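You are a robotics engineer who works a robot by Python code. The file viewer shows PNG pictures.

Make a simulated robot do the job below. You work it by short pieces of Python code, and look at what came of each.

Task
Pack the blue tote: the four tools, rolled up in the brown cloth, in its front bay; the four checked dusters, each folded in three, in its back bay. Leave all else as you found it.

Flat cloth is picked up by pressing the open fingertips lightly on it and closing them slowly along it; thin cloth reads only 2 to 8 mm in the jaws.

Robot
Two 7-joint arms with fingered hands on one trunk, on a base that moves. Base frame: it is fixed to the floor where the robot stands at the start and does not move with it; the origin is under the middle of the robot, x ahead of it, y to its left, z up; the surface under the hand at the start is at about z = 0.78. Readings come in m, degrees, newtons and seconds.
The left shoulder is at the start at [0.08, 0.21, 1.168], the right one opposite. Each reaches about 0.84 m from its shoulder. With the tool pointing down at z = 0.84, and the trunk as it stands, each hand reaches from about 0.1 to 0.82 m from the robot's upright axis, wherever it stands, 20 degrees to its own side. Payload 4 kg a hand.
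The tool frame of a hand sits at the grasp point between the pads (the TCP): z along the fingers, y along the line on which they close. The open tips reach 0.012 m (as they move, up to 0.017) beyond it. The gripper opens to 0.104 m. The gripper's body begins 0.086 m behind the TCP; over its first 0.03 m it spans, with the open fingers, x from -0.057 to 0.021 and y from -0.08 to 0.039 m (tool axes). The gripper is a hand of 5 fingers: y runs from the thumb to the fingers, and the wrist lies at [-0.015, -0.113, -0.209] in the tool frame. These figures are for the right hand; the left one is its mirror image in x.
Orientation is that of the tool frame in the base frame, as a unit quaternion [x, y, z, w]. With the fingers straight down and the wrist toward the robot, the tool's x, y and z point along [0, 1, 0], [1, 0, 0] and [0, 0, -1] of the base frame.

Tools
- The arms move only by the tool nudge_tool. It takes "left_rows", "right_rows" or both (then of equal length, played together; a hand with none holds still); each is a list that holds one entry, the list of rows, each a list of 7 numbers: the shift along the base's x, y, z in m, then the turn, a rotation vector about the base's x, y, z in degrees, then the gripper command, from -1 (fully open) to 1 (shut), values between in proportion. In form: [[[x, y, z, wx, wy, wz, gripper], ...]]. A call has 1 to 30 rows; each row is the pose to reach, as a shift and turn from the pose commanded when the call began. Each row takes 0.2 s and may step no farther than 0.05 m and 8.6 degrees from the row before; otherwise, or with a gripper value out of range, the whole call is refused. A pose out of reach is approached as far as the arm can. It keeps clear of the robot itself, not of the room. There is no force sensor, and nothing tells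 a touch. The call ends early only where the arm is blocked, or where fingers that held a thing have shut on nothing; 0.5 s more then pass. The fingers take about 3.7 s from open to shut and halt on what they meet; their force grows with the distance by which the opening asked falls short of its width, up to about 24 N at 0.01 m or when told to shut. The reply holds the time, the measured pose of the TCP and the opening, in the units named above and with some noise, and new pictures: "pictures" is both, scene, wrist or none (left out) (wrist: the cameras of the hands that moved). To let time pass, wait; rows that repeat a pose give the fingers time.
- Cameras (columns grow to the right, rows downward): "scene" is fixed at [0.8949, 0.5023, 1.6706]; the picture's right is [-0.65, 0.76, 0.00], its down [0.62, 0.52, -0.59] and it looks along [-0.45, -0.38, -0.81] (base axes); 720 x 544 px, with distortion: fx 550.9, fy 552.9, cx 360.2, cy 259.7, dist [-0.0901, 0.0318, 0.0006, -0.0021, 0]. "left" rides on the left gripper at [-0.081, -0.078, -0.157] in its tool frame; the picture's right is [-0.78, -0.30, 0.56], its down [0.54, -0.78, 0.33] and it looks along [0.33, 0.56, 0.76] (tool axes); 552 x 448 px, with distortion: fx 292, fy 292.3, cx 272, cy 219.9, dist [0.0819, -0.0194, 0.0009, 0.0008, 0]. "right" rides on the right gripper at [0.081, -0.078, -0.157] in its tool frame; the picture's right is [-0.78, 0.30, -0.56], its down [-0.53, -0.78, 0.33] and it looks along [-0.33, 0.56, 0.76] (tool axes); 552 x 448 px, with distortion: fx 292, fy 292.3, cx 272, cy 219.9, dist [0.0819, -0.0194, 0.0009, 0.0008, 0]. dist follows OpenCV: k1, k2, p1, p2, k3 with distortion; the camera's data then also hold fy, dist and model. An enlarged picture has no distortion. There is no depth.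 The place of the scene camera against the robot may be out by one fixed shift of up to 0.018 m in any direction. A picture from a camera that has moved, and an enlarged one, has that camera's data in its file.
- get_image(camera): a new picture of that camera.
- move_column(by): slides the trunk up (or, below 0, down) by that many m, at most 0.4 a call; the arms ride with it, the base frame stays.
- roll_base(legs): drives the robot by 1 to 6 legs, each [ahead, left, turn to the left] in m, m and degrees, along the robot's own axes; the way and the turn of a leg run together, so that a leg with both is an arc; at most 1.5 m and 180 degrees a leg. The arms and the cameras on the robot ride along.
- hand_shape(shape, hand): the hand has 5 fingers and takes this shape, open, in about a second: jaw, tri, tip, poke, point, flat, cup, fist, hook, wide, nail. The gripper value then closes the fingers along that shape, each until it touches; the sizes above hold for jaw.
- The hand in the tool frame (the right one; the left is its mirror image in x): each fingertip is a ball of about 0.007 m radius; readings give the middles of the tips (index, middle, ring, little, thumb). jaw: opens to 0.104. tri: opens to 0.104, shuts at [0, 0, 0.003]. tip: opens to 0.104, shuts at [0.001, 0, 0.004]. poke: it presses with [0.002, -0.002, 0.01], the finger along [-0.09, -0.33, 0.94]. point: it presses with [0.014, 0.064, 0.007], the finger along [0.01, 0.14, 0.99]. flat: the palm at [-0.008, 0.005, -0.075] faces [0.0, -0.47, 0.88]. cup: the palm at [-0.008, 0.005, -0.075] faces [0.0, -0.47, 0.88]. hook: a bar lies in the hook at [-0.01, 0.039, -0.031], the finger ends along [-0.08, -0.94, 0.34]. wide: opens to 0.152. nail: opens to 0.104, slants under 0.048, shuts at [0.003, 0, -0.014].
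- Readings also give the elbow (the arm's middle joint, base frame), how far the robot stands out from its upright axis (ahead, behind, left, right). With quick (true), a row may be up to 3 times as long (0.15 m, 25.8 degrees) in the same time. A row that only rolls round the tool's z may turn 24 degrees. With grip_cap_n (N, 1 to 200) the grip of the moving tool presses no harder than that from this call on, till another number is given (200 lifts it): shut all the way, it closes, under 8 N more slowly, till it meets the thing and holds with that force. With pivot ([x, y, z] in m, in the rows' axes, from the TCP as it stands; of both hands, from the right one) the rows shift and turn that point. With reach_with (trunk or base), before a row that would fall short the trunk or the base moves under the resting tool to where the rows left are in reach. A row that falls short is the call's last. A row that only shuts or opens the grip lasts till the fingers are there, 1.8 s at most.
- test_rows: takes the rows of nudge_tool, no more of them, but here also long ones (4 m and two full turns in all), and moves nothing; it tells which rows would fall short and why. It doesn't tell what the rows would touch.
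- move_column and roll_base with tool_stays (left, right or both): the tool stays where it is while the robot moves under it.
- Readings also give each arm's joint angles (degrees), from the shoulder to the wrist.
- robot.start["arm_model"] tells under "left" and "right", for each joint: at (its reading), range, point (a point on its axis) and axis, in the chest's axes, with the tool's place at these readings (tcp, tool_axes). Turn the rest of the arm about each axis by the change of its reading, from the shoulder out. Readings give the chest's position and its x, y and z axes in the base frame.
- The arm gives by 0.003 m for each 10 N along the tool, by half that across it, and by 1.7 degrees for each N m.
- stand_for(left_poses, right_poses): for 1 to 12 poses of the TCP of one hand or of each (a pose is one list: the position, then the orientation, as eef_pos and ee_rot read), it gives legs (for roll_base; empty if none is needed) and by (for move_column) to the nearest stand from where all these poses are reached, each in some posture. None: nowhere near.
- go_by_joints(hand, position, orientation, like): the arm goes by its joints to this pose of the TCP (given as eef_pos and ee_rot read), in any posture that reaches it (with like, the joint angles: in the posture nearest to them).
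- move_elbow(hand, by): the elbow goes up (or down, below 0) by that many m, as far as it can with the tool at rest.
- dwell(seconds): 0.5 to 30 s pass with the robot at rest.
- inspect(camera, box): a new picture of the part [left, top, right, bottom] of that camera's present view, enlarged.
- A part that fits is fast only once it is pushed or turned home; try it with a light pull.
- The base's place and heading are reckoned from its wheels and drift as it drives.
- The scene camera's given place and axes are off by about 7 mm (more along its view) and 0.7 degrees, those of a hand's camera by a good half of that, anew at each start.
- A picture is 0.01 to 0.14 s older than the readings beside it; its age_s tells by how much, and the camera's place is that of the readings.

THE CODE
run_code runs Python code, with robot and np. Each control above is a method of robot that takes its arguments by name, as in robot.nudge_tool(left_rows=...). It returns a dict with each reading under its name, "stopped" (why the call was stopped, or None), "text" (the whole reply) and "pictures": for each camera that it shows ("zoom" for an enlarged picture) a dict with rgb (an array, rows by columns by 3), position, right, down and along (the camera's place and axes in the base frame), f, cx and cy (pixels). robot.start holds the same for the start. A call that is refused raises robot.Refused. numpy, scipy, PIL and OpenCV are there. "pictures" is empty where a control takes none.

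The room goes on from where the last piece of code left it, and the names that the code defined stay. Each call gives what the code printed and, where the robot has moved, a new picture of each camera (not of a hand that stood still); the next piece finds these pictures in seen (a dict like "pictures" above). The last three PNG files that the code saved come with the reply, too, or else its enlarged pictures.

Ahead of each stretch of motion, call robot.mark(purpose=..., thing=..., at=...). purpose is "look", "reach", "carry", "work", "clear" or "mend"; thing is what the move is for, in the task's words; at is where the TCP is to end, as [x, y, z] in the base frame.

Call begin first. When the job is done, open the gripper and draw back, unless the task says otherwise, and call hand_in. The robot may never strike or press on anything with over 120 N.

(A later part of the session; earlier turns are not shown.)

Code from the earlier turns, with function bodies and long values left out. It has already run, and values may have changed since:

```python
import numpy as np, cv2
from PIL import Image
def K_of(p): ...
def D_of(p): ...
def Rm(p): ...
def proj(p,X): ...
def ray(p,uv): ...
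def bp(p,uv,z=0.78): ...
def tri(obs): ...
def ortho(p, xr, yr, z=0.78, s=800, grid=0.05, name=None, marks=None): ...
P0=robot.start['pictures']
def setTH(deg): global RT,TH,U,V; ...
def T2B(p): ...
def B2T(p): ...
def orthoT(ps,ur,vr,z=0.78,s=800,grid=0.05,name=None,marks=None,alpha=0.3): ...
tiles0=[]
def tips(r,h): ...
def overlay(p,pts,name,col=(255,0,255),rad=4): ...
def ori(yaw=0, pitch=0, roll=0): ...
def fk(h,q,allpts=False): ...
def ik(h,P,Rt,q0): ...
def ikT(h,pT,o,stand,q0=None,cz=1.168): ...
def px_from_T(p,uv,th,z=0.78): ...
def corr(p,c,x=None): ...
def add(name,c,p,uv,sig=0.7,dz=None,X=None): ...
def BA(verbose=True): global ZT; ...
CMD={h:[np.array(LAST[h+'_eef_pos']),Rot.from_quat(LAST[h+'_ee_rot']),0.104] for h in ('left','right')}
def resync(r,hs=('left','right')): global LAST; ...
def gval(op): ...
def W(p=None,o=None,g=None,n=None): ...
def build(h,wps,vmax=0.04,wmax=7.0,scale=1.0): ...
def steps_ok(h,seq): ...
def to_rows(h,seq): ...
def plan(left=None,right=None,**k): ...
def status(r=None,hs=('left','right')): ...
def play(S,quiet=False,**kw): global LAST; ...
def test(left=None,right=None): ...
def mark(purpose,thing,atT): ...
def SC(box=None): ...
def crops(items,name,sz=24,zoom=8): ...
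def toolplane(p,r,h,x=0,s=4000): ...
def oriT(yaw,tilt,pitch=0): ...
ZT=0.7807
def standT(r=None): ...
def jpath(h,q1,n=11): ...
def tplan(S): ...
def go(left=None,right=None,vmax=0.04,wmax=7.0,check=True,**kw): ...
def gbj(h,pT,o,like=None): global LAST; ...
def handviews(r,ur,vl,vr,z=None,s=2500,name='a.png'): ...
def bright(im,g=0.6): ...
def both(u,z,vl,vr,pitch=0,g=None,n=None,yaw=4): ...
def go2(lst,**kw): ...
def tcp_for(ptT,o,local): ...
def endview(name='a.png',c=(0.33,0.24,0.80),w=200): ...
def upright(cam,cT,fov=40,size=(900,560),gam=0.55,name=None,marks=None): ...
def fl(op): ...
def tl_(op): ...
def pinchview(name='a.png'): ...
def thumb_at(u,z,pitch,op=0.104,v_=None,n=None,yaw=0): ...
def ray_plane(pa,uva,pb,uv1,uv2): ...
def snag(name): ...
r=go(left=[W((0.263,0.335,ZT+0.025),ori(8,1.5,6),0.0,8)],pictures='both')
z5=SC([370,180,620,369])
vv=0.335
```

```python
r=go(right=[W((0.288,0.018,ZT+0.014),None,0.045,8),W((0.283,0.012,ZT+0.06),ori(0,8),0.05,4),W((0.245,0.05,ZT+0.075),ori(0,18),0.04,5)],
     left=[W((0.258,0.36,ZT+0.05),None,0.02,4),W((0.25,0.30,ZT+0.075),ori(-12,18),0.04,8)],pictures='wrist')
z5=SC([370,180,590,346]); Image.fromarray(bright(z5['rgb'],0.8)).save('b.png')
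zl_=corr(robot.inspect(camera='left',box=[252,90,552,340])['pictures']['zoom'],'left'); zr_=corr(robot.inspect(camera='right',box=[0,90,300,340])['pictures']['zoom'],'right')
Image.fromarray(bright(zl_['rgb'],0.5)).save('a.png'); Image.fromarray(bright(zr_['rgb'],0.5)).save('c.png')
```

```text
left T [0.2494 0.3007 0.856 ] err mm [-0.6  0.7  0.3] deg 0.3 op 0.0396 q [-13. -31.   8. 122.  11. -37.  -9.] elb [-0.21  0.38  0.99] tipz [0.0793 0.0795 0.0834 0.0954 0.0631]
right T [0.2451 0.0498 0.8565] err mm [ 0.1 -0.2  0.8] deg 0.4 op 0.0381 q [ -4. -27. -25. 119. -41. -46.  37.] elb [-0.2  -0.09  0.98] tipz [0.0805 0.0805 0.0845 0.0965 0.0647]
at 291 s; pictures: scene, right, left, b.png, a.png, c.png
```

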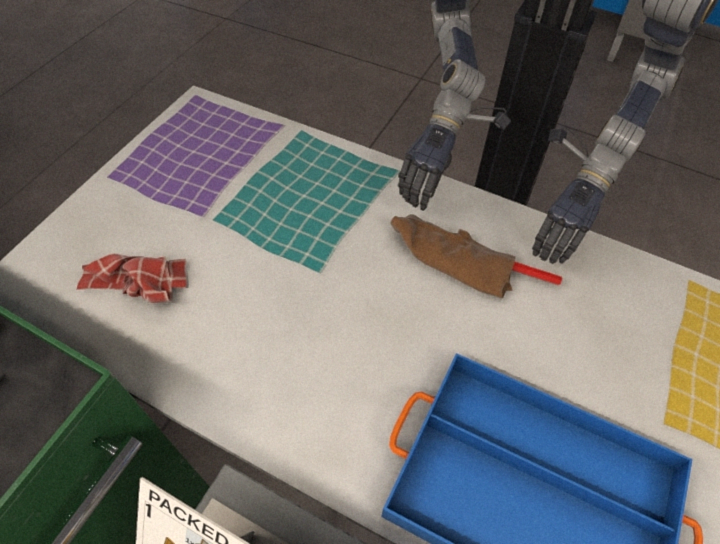

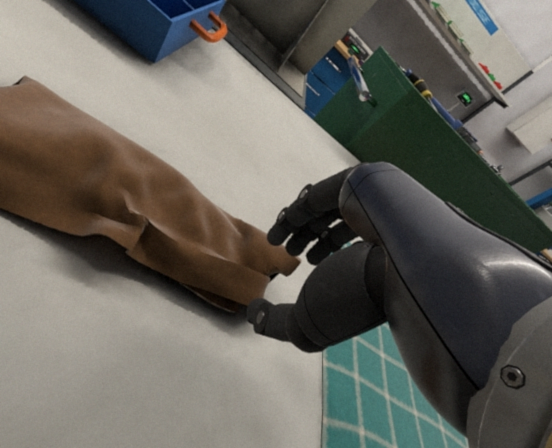

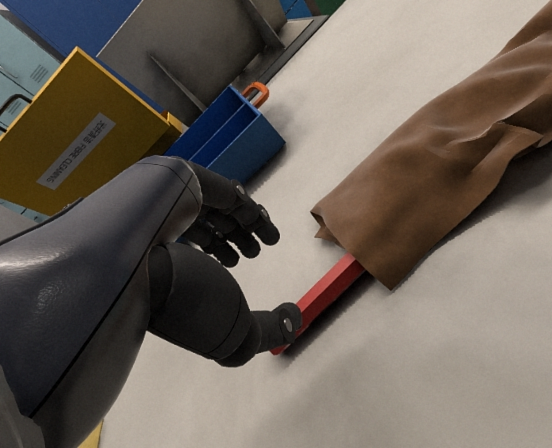

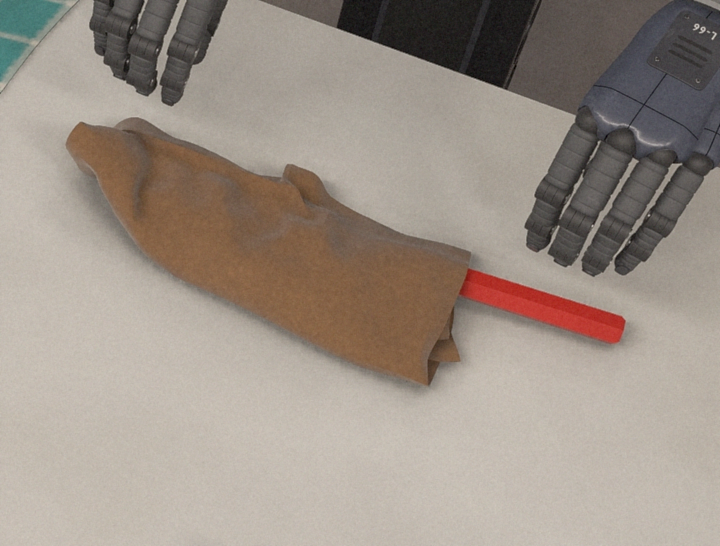

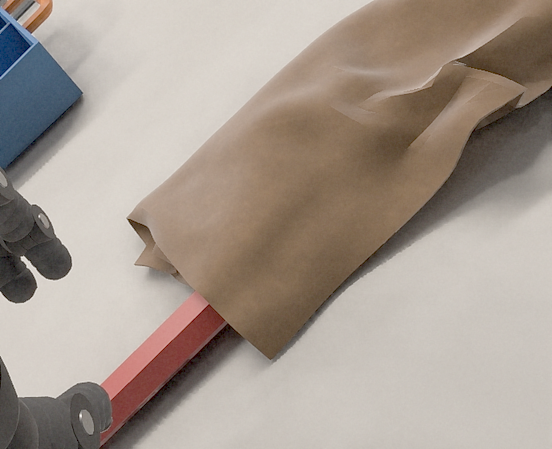

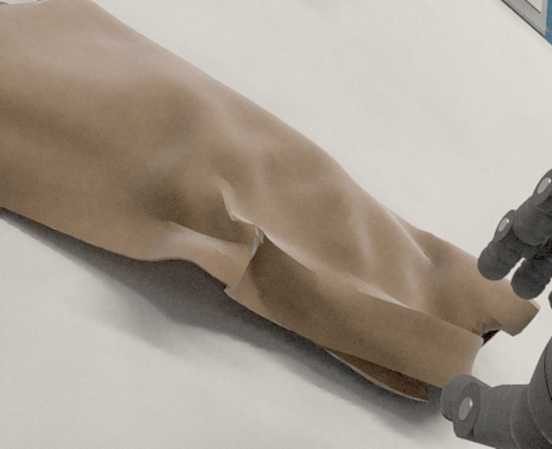

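```python
def curve_tri(pa,A,pb,B):
    # A: points in pa; B: polyline in pb -> 3D points by epipolar crossing
    B=np.array(B,float); out=[]
    Bd=np.vstack([np.linspace(B[i],B[i+1],40) for i in range(len(B)-1)])
    for a in A:
        best=min(((sum(tri([(pa,a),(pb,b)])[1]),tuple(b)) for b in Bd)); X,_=tri([(pa,a),(pb,best[1])]); out.append(np.r_[B2T(X)-[0,0,ZT],best[0]])
    return np.array(out)
for nm,obs in (('tab',[(zl_,(526,91)),(zr_,(227,290)),(z5,(288,165))]),('twist top',[(zl_,(450,63)),(zr_,(258,230))]),('L corner',[(zl_,(272,359)),(z5,(470,253))])):
    X,res=tri(obs); print(nm,B2T(X)-[0,0,ZT],np.round(res,4))
print(curve_tri(z5,[(330,197),(360,215),(400,234)],zl_,[(272,359),(330,298),(390,240),(430,200),(455,165),(472,128),(526,100)]))
print(curve_tri(zr_,[(140,260),(185,262),(80,240)],z5,[(288,165),(320,177),(330,197),(360,215),(400,234),(470,253)]))
print(curve_tri(zr_,[(300,262),(400,305),(480,337)],z5,[(120,122),(135,118),(170,138),(230,162),(283,177)]))
print(curve_tri(zr_,[(300,332),(400,372)],z5,[(120,122),(135,118),(170,138),(230,162),(283,177)]))
```

```text
tab [0.2434 0.1316 0.0247] [0.0016 0.0012 0.0013]
twist top [0.2671 0.1343 0.0336] [0.0008 0.0008]
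L corner [0.2379 0.2555 0.002 ] [0.0021 0.0021]
[[0.2459 0.1644 0.0125 0.0001]
 [0.2453 0.1858 0.0061 0.    ]
 [0.2445 0.2132 0.002  0.0001]]
[[0.2436 0.1613 0.0139 0.0001]
 [0.2439 0.1484 0.0248 0.0002]
 [0.2446 0.1813 0.0063 0.    ]]
[[0.2638 0.1147 0.0324 0.0003]
 [0.2682 0.0697 0.0357 0.0004]
 [0.2718 0.0303 0.0404 0.    ]]
[[0.2492 0.0986 0.0126 0.0004]
 [0.2522 0.053  0.0166 0.0003]]
at 291 s; pictures: none, as the robot has not moved
```

```python
mark('mend',"the brown cloth's outer end, to open the roll and unhook the red tool",(0.257,0.143,0.807))
o40=ori(0,40)
Rw=[W((0.225,0.125,ZT+0.058),ori(0,34),0.03,6),W((0.238,0.143,ZT+0.034),o40,0.03,3),W((0.2575,0.143,ZT+0.0275),o40,0.03,3)]
Lw=[W((0.27,0.37,ZT+0.07),ori(-25,15),0.032,6)]
r=go(left=Lw,right=Rw); print(B2T(tips(r,'right'))-[0,0,ZT])
Image.fromarray(bright(robot.inspect(camera='right',box=[150,180,350,342])['pictures']['zoom']['rgb'],0.5)).save('a.png')
vp=upright('left',(0.26,0.15,0.805),fov=30,gam=0.5,name='b.png')
```

```text
left T [0.2696 0.3706 0.851 ] err mm [-0.4  0.6  0.3] deg 0.2 op 0.0314 q [-31. -22.  46. 114.  50. -56. -44.] elb [-0.16  0.4   0.97] tipz [0.0725 0.0736 0.0769 0.0885 0.0619]
right T [0.2581 0.1431 0.8085] err mm [0.6 0.1 0.3] deg 0.2 op 0.03 q [  -4.  -19.  -43.   88. -101.  -48.  100.] elb [-0.16 -0.09  0.96] tipz [0.0387 0.0382 0.0418 0.0541 0.0109]
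[[0.2777 0.1488 0.0387]
 [0.2774 0.1326 0.0382]
 [0.2752 0.115  0.0418]
 [0.2705 0.1011 0.0541]
 [0.2424 0.1427 0.0109]]
at 294 s; pictures: scene, right, left, a.png, b.png
```

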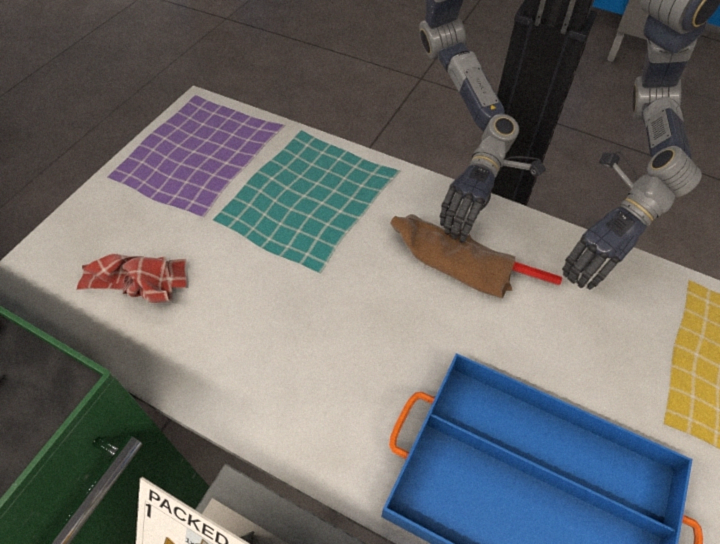

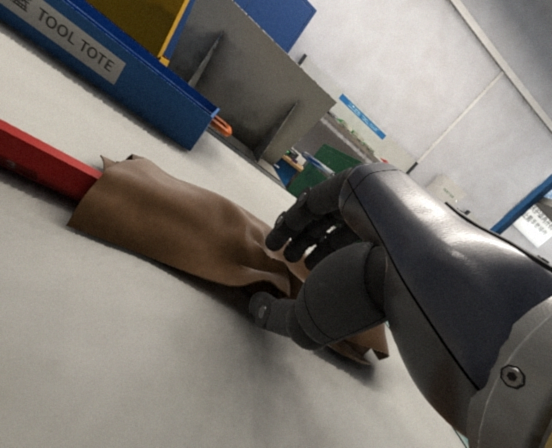

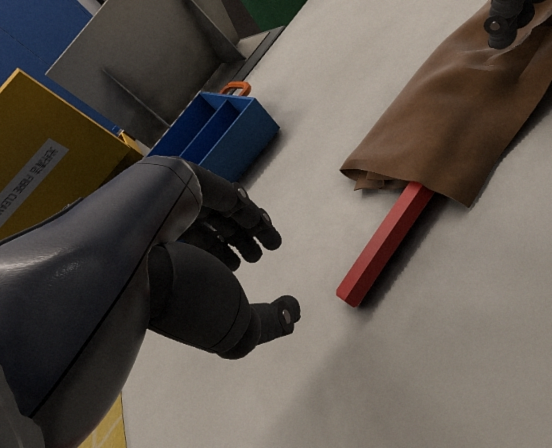

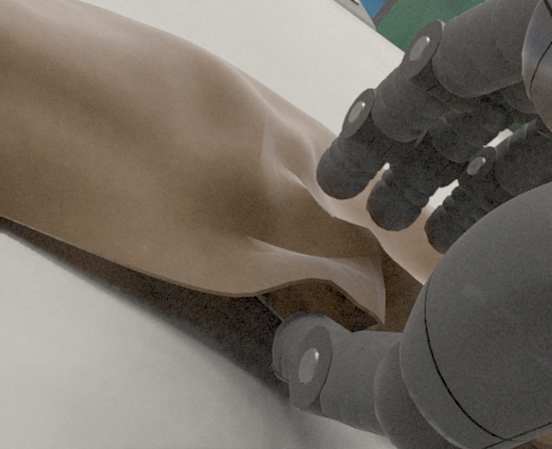

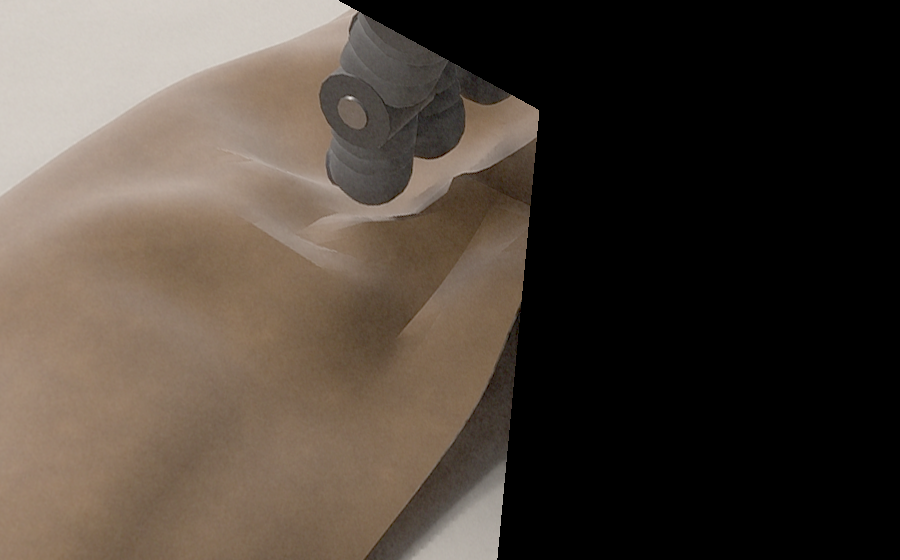

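```python
import inspect as _i
status()
```

```text
left T [0.2696 0.3706 0.851 ] err mm [-0.4  0.6  0.3] deg 0.2 op 0.0314 q [-31. -22.  46. 114.  50. -56. -44.] elb [-0.16  0.4   0.97] tipz [0.0725 0.0736 0.0769 0.0885 0.0619]
right T [0.2581 0.1431 0.8085] err mm [0.6 0.1 0.3] deg 0.2 op 0.03 q [  -4.  -19.  -43.   88. -101.  -48.  100.] elb [-0.16 -0.09  0.96] tipz [0.0387 0.0382 0.0418 0.0541 0.0109]
at 294 s; pictures: none, as the robot has not moved
```

```python
ps=SC()
print(proj(ps,T2B(np.array([[0.2,-0.05,ZT],[0.2,0.42,ZT],[0.45,-0.05,ZT],[0.45,0.42,ZT]]))))
z=SC([150,150,400,340])
Image.fromarray(bright(z['rgb'],0.7)).save('a.png')
vp=upright('right',(0.27,0.15,ZT+0.015),fov=55,name='b.png')
vp=upright('left',(0.28,0.2,ZT+0.015),fov=55,name='c.png')
```

```text
[[388.564  192.3777]
 [596.4911 274.6143]
 [333.2251 274.6057]
 [563.3836 377.1587]]
at 294 s; pictures: a.png, b.png, c.png
```

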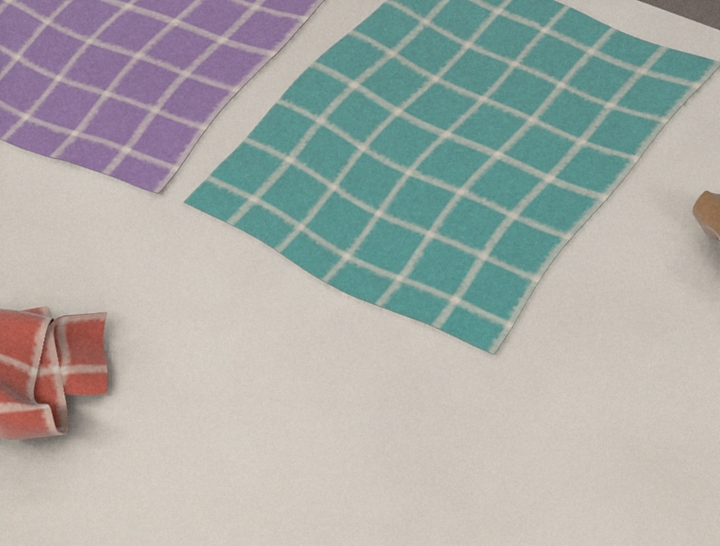

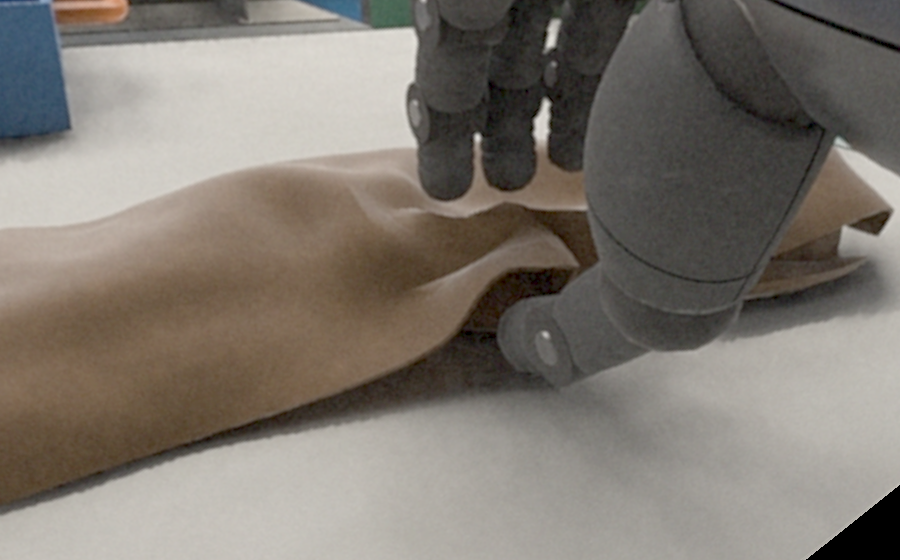

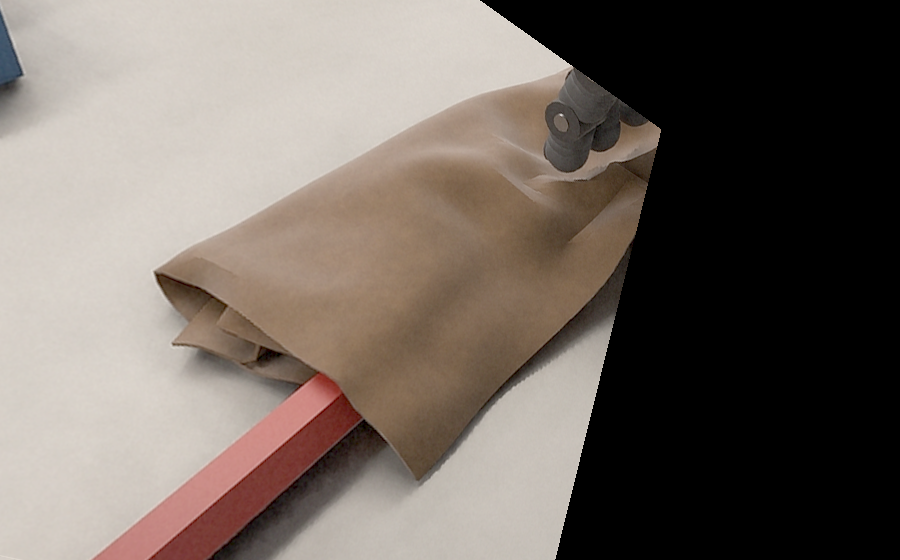

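```python
mark('mend','brown cloth',(0.265,0.143,ZT+0.0275))
r=go(right=[W((0.265,0.143,ZT+0.0275),ori(0,40),0.03,2),W(None,None,0.0,8),W(None,None,0.0,2)],grip_cap_n=14)
status(r,['right'])
vp=upright('right',(0.27,0.15,ZT+0.02),fov=50,name='b.png')
vp=upright('left',(0.28,0.18,ZT+0.015),fov=45,name='c.png')
```

```text
right T [0.2647 0.1432 0.8088] err mm [-0.3  0.2  0.6] deg 0.2 op 0.0067 q [  -2.  -19.  -44.   87. -101.  -47.  100.] elb [-0.16 -0.09  0.96] tipz [0.032  0.031  0.0317 0.0426 0.0266]
right T [0.2647 0.1432 0.8088] err mm [-0.3  0.2  0.6] deg 0.2 op 0.0067 q [  -2.  -19.  -44.   87. -101.  -47.  100.] elb [-0.16 -0.09  0.96] tipz [0.032  0.031  0.0317 0.0426 0.0266]
at 298 s; pictures: scene, right, b.png, c.png
```

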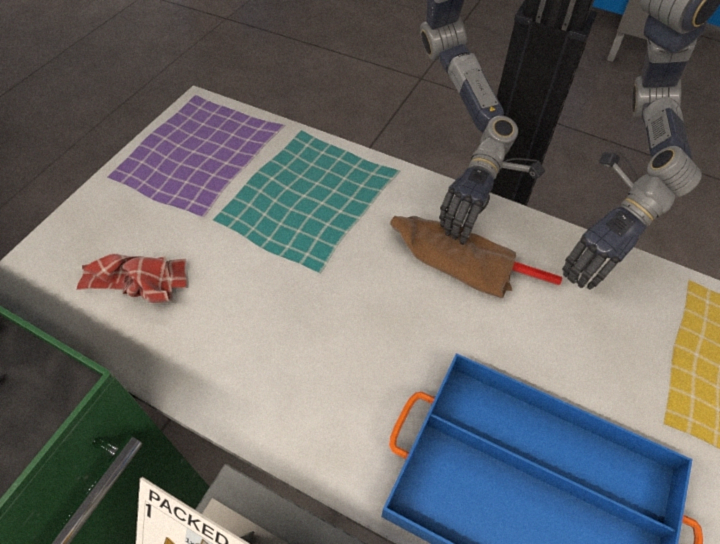

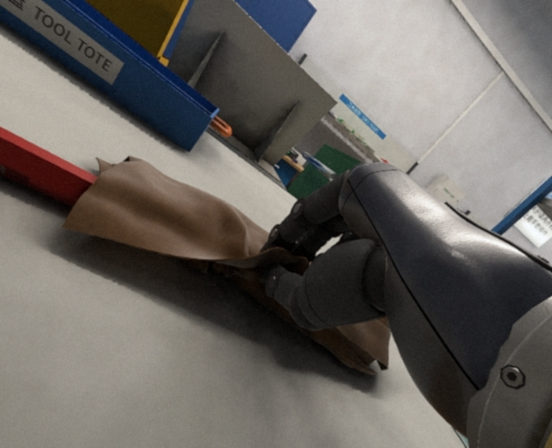

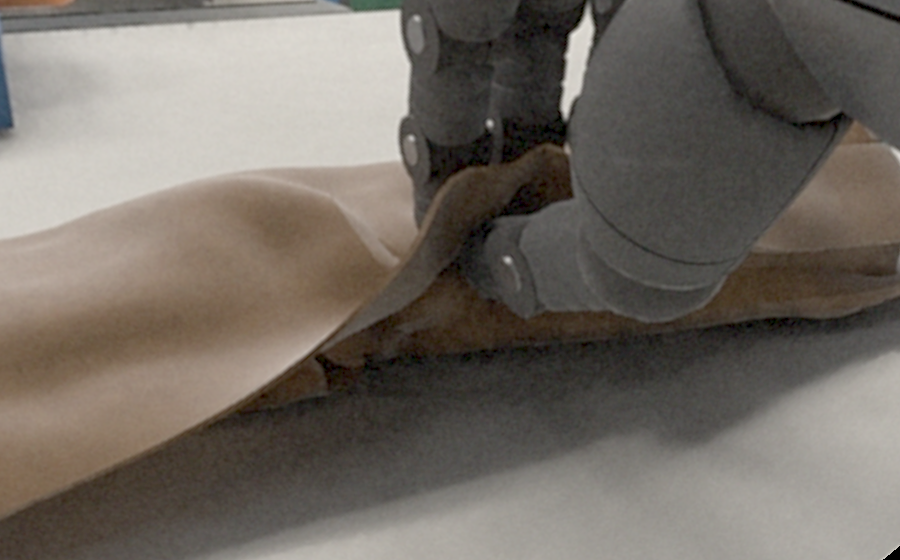

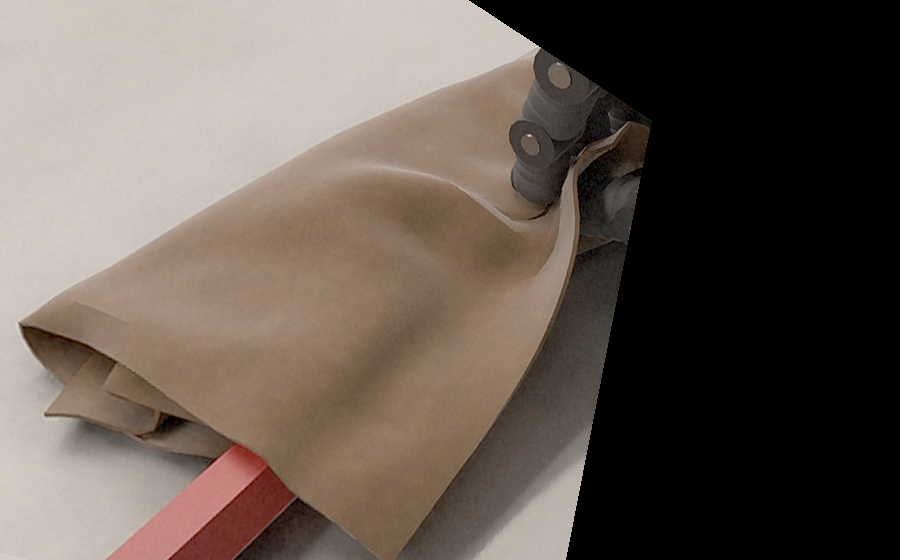

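```python
mark('mend','brown cloth',(0.29,0.143,ZT+0.085))
r=go(right=[W((0.272,0.143,ZT+0.055),ori(0,40),0.0,3),W((0.29,0.143,ZT+0.085),ori(0,36),0.0,3)],grip_cap_n=14)
status(r,['right'])
vp=upright('right',(0.28,0.16,ZT+0.03),fov=60,name='b.png')
vp=upright('left',(0.28,0.2,ZT+0.02),fov=50,name='c.png')
```

```text
right T [0.29   0.1435 0.8667] err mm [0.  0.5 1. ] deg 0.4 op 0.0059 q [  4. -16. -50. 100. -80. -47.  75.] elb [-0.14 -0.08  0.95] tipz [0.0892 0.0885 0.0886 0.0989 0.0843]
right T [0.29   0.1435 0.8667] err mm [0.  0.5 1. ] deg 0.4 op 0.0059 q [  4. -16. -50. 100. -80. -47.  75.] elb [-0.14 -0.08  0.95] tipz [0.0892 0.0885 0.0886 0.0989 0.0843]
at 300 s; pictures: scene, right, b.png, c.png
```

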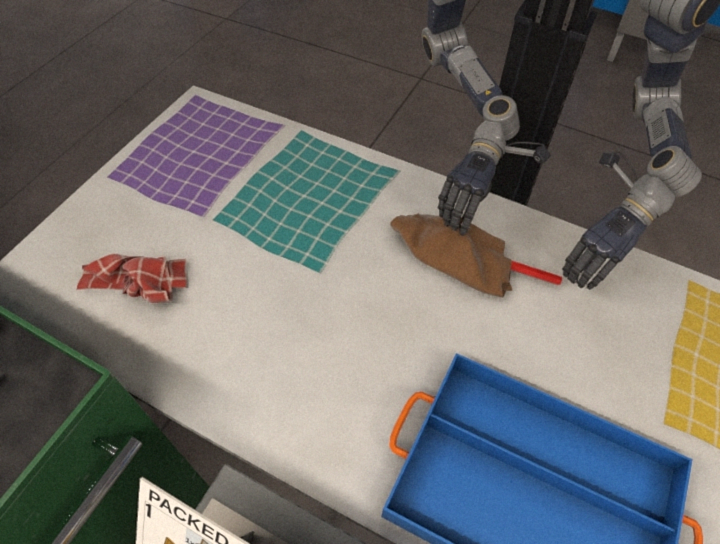

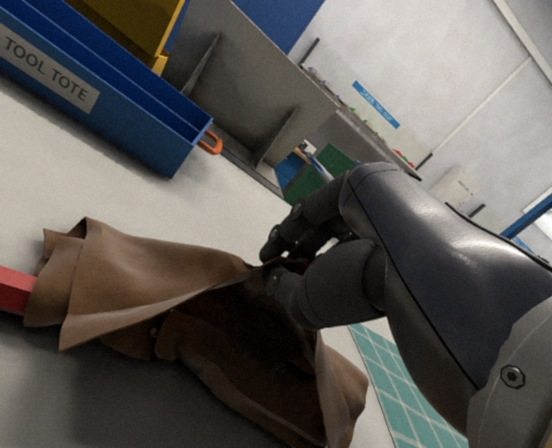

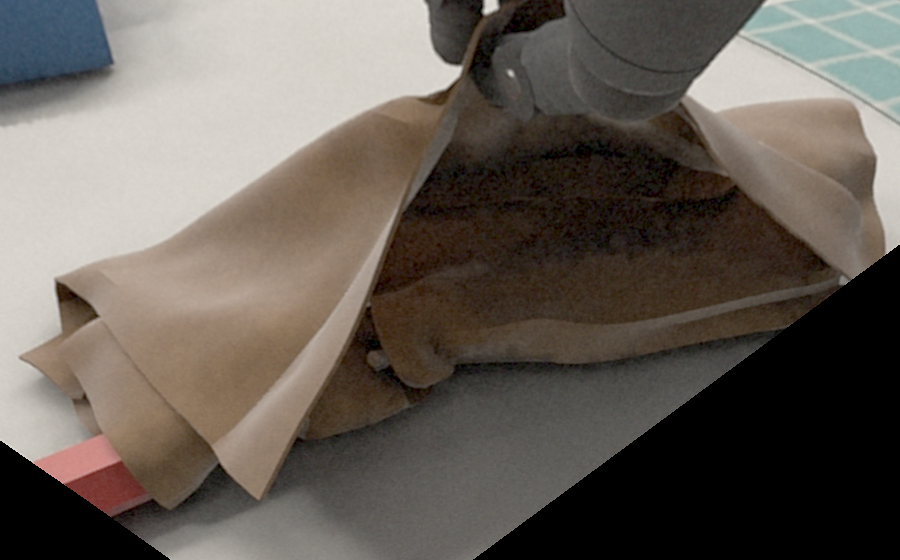

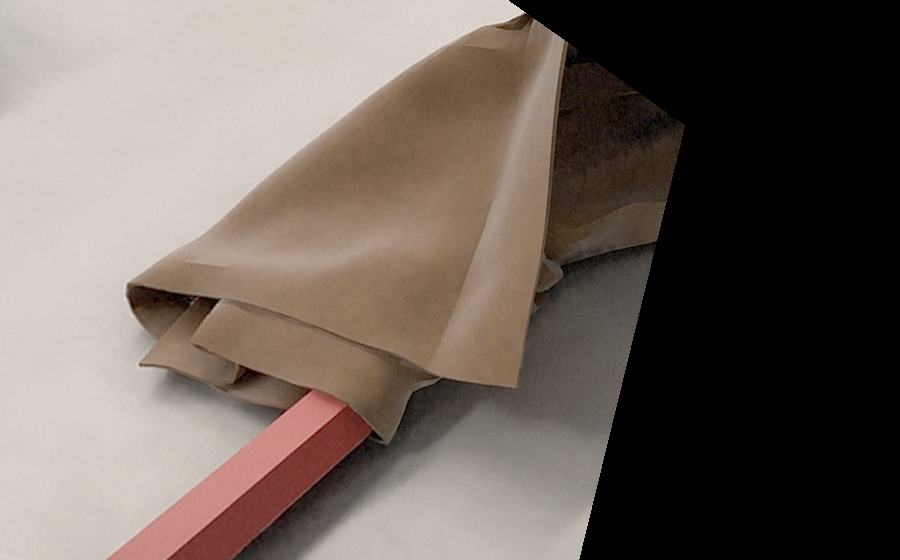

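```python
mark('mend','brown cloth',(0.47,0.143,ZT+0.03))
r=go(right=[W((0.335,0.143,ZT+0.115),ori(0,25),0.0,3),W((0.385,0.143,ZT+0.11),ori(0,10),0.0,3),W((0.43,0.143,ZT+0.085),ori(0,-2),0.0,3)],grip_cap_n=14)
status(r,['right'])
z=SC([350,170,620,374]); Image.fromarray(bright(z['rgb'],0.7)).save('a.png')
vp=upright('right',(0.30,0.16,ZT+0.02),fov=70,name='b.png')
vp=upright('left',(0.28,0.2,ZT+0.02),fov=50,name='c.png')
```

```text
right T [0.4299 0.1433 0.8663] err mm [-0.1  0.3  0.6] deg 0.2 op 0.0059 q [ -1.  38. -45.  76.   2. -79.  45.] elb [ 0.13 -0.08  0.99] tipz [0.0818 0.0832 0.0855 0.0972 0.0859]
right T [0.4299 0.1433 0.8663] err mm [-0.1  0.3  0.6] deg 0.2 op 0.0059 q [ -1.  38. -45.  76.   2. -79.  45.] elb [ 0.13 -0.08  0.99] tipz [0.0818 0.0832 0.0855 0.0972 0.0859]
at 303 s; pictures: scene, right, a.png, b.png, c.png
```

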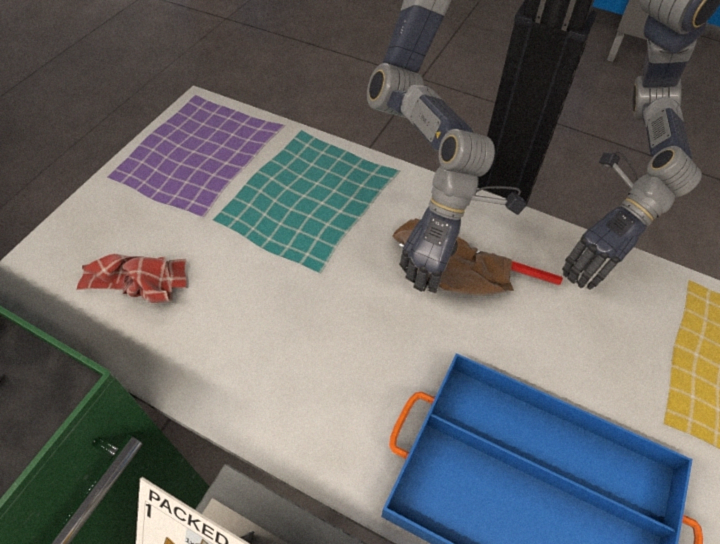

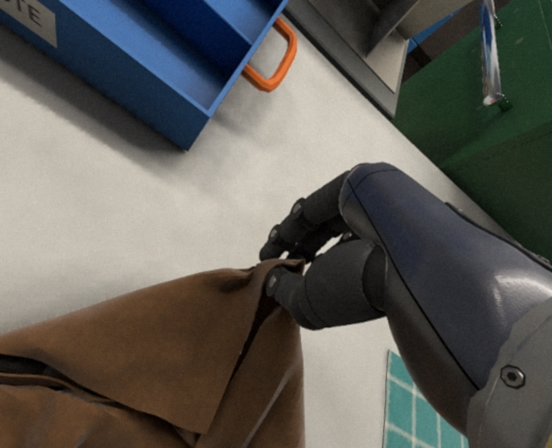

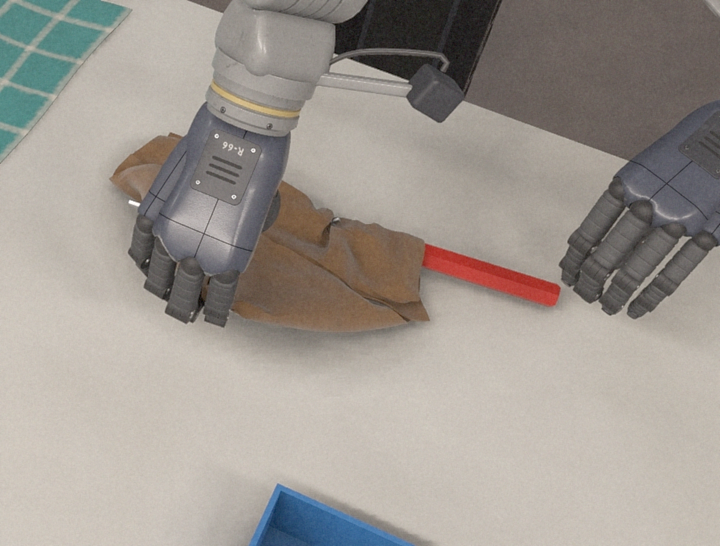

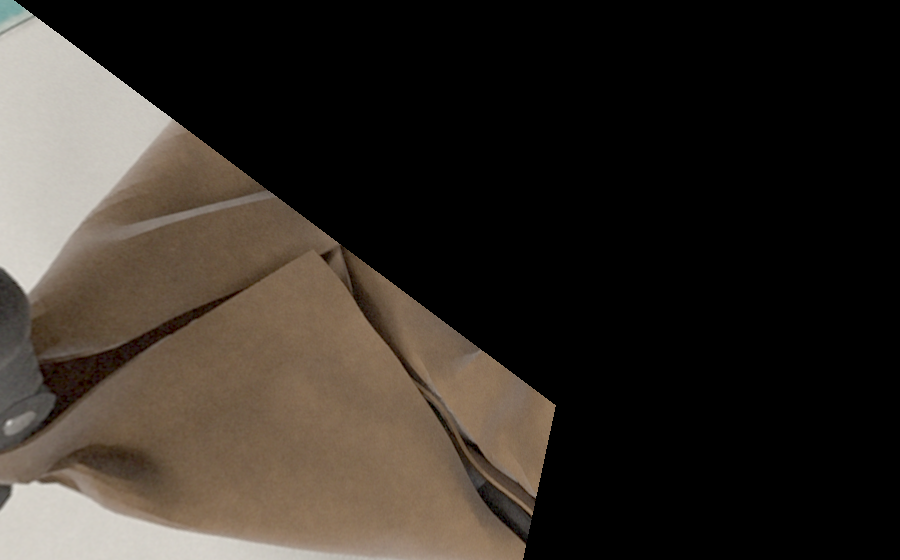

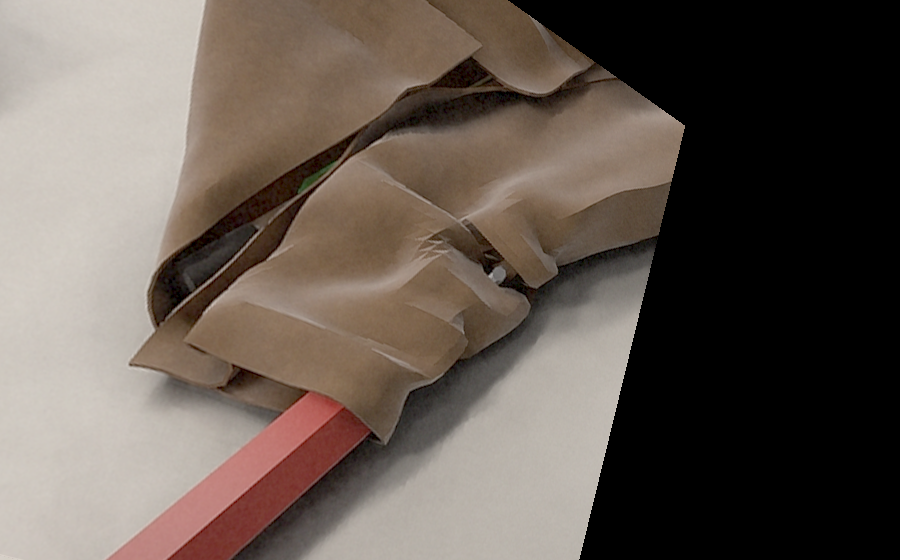

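```python
z=SC([380,205,440,250]); Image.fromarray(bright(z['rgb'],0.7)).save('c.png')
mark('mend','brown cloth',(0.475,0.143,ZT+0.02))
r=go(right=[W((0.46,0.143,ZT+0.05),ori(0,-8),0.0,3),W((0.478,0.143,ZT+0.022),ori(0,-10),0.0,3)],grip_cap_n=14)
status(r,['right'])
z=SC([350,170,620,374]); Image.fromarray(bright(z['rgb'],0.7)).save('a.png')
vp=upright('left',(0.32,0.18,ZT+0.02),fov=60,name='b.png')
```

```text
right T [0.4784 0.144  0.8029] err mm [0.4 1.  0.2] deg 0.3 op 0.0059 q [ -7.  47. -40.  48.  11. -66.  40.] elb [ 0.16 -0.06  1.02] tipz [0.0172 0.0189 0.0215 0.0327 0.0229]
right T [0.4784 0.144  0.8029] err mm [0.4 1.  0.2] deg 0.3 op 0.0059 q [ -7.  47. -40.  48.  11. -66.  40.] elb [ 0.16 -0.06  1.02] tipz [0.0172 0.0189 0.0215 0.0327 0.0229]
at 304 s; pictures: scene, right, c.png, a.png, b.png
```

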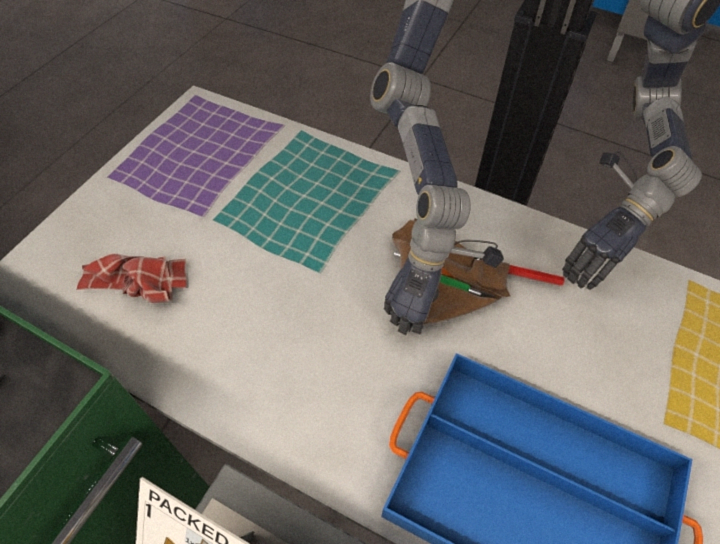

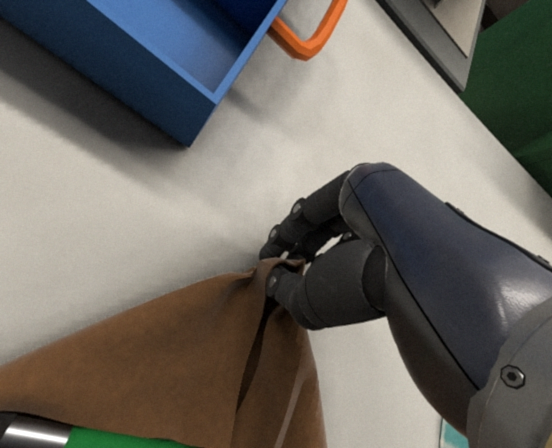

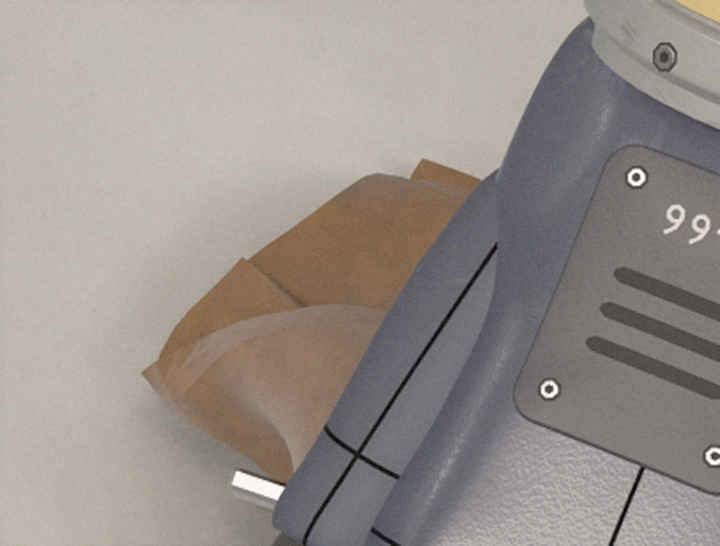

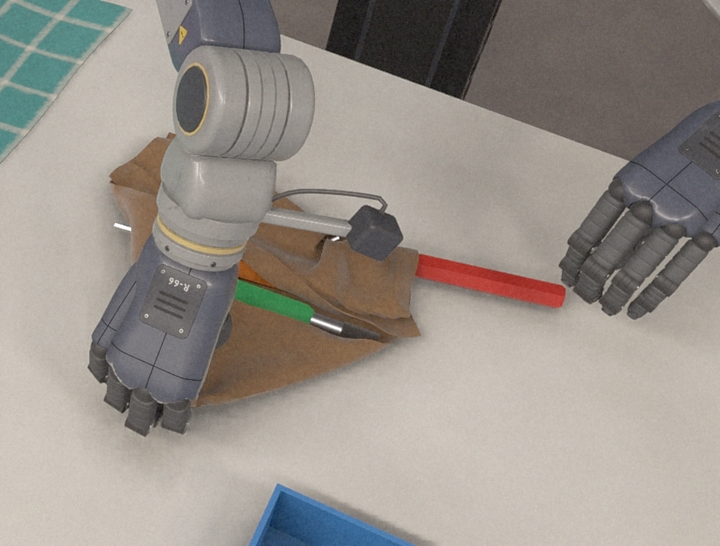

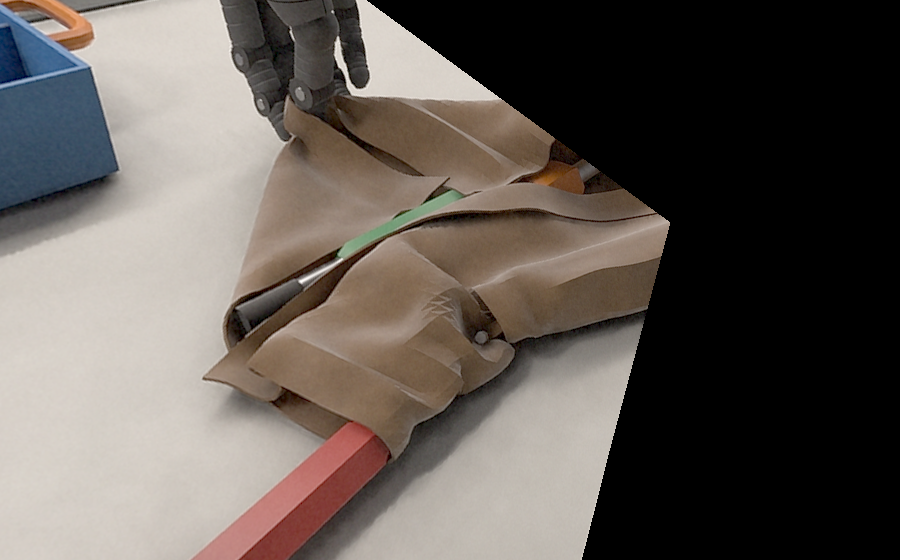

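```python
mark('clear','brown cloth',(0.30,-0.03,0.93))
r=go(right=[W(None,None,0.03,3),W((0.485,0.143,ZT+0.07),ori(0,-5),0.035,3),W((0.40,0.05,0.93),ori(0,5),0.04,4),W((0.30,-0.05,0.92),ori(10,15),0.044,4)],grip_cap_n=14)
status(r,['right'])
z=SC([350,190,590,371]); Image.fromarray(bright(z['rgb'],0.7)).save('a.png')
orthoT([z],(0.2,0.52),(-0.05,0.4),z=ZT+0.01,s=2000,grid=0.02,name='b.png',alpha=0.15)
vp=upright('right',(0.34,0.10,ZT+0.01),fov=60,name='c.png')
```

```text
right T [ 0.3002 -0.0502  0.9205] err mm [ 0.2 -0.2  0.5] deg 0.3 op 0.0433 q [ 46. -14. -34. 126.  14. -67. -26.] elb [-0.11 -0.02  0.95] tipz [0.1439 0.1439 0.148  0.1598 0.1295]
right T [ 0.3002 -0.0502  0.9205] err mm [ 0.2 -0.2  0.5] deg 0.3 op 0.0433 q [ 46. -14. -34. 126.  14. -67. -26.] elb [-0.11 -0.02  0.95] tipz [0.1439 0.1439 0.148  0.1598 0.1295]
at 308 s; pictures: scene, right, a.png, b.png, c.png
```

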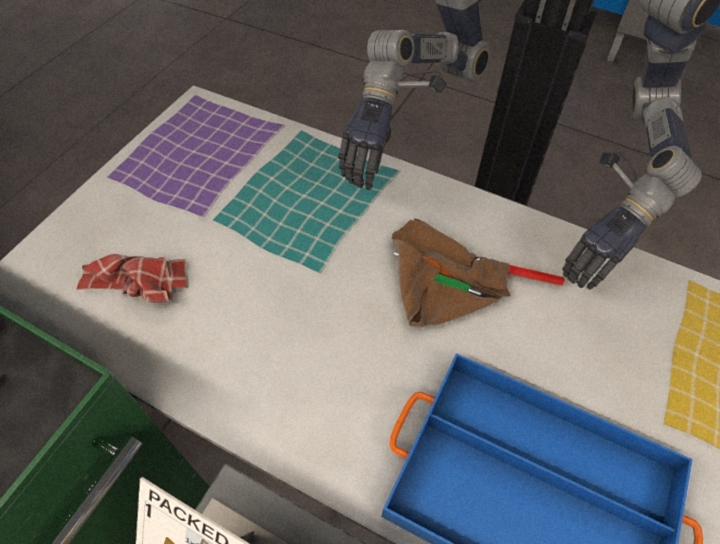

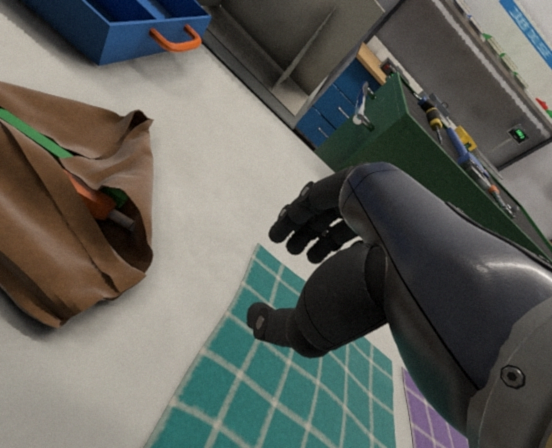

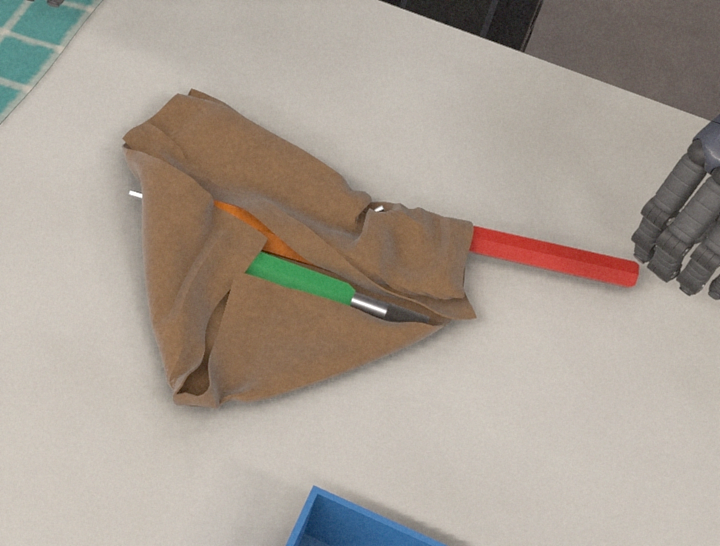

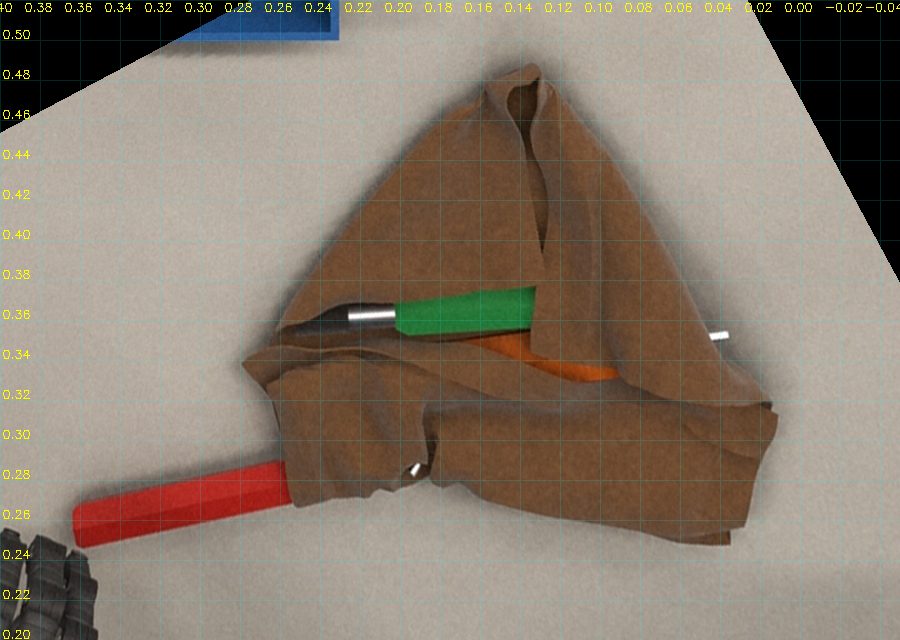

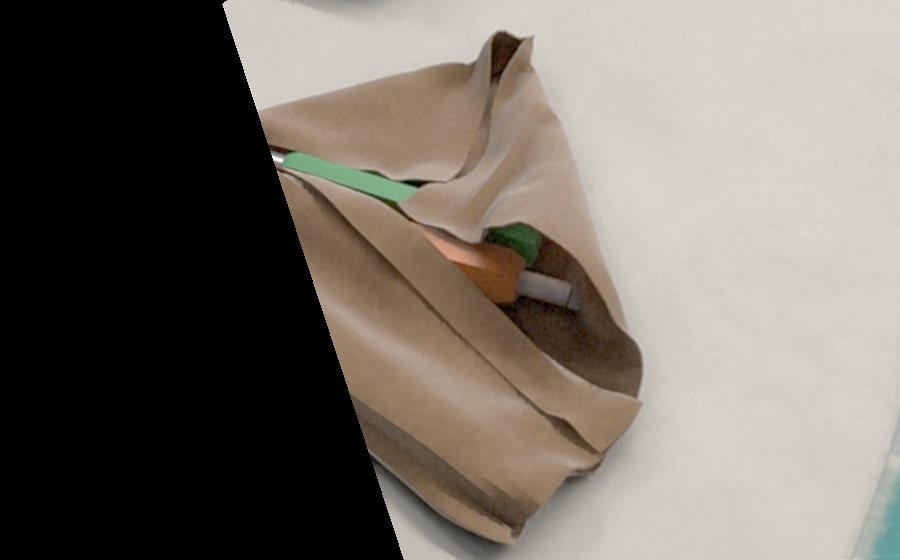

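```python
vp=upright('left',(0.285,0.19,ZT+0.012),fov=18,name='a.png')
ps=SC(); c=proj(ps,T2B(np.array([[0.29,0.19,ZT+0.012]])))[0]
z=SC([int(c[0]-40),int(c[1]-30),int(c[0]+40),int(c[1]+30)]); Image.fromarray(bright(z['rgb'],0.7)).save('b.png')
print(type(tiles0), len(tiles0), type(P0))
im=orthoT([corr(t,'scene') if False else t for t in tiles0],(0.1,0.85),(-0.3,0.7),z=ZT+0.005,s=1100,grid=0.05,name='c.png',alpha=0.1)
```

```text
<class 'list'> 7 <class 'dict'>
at 308 s; pictures: a.png, b.png, c.png
```

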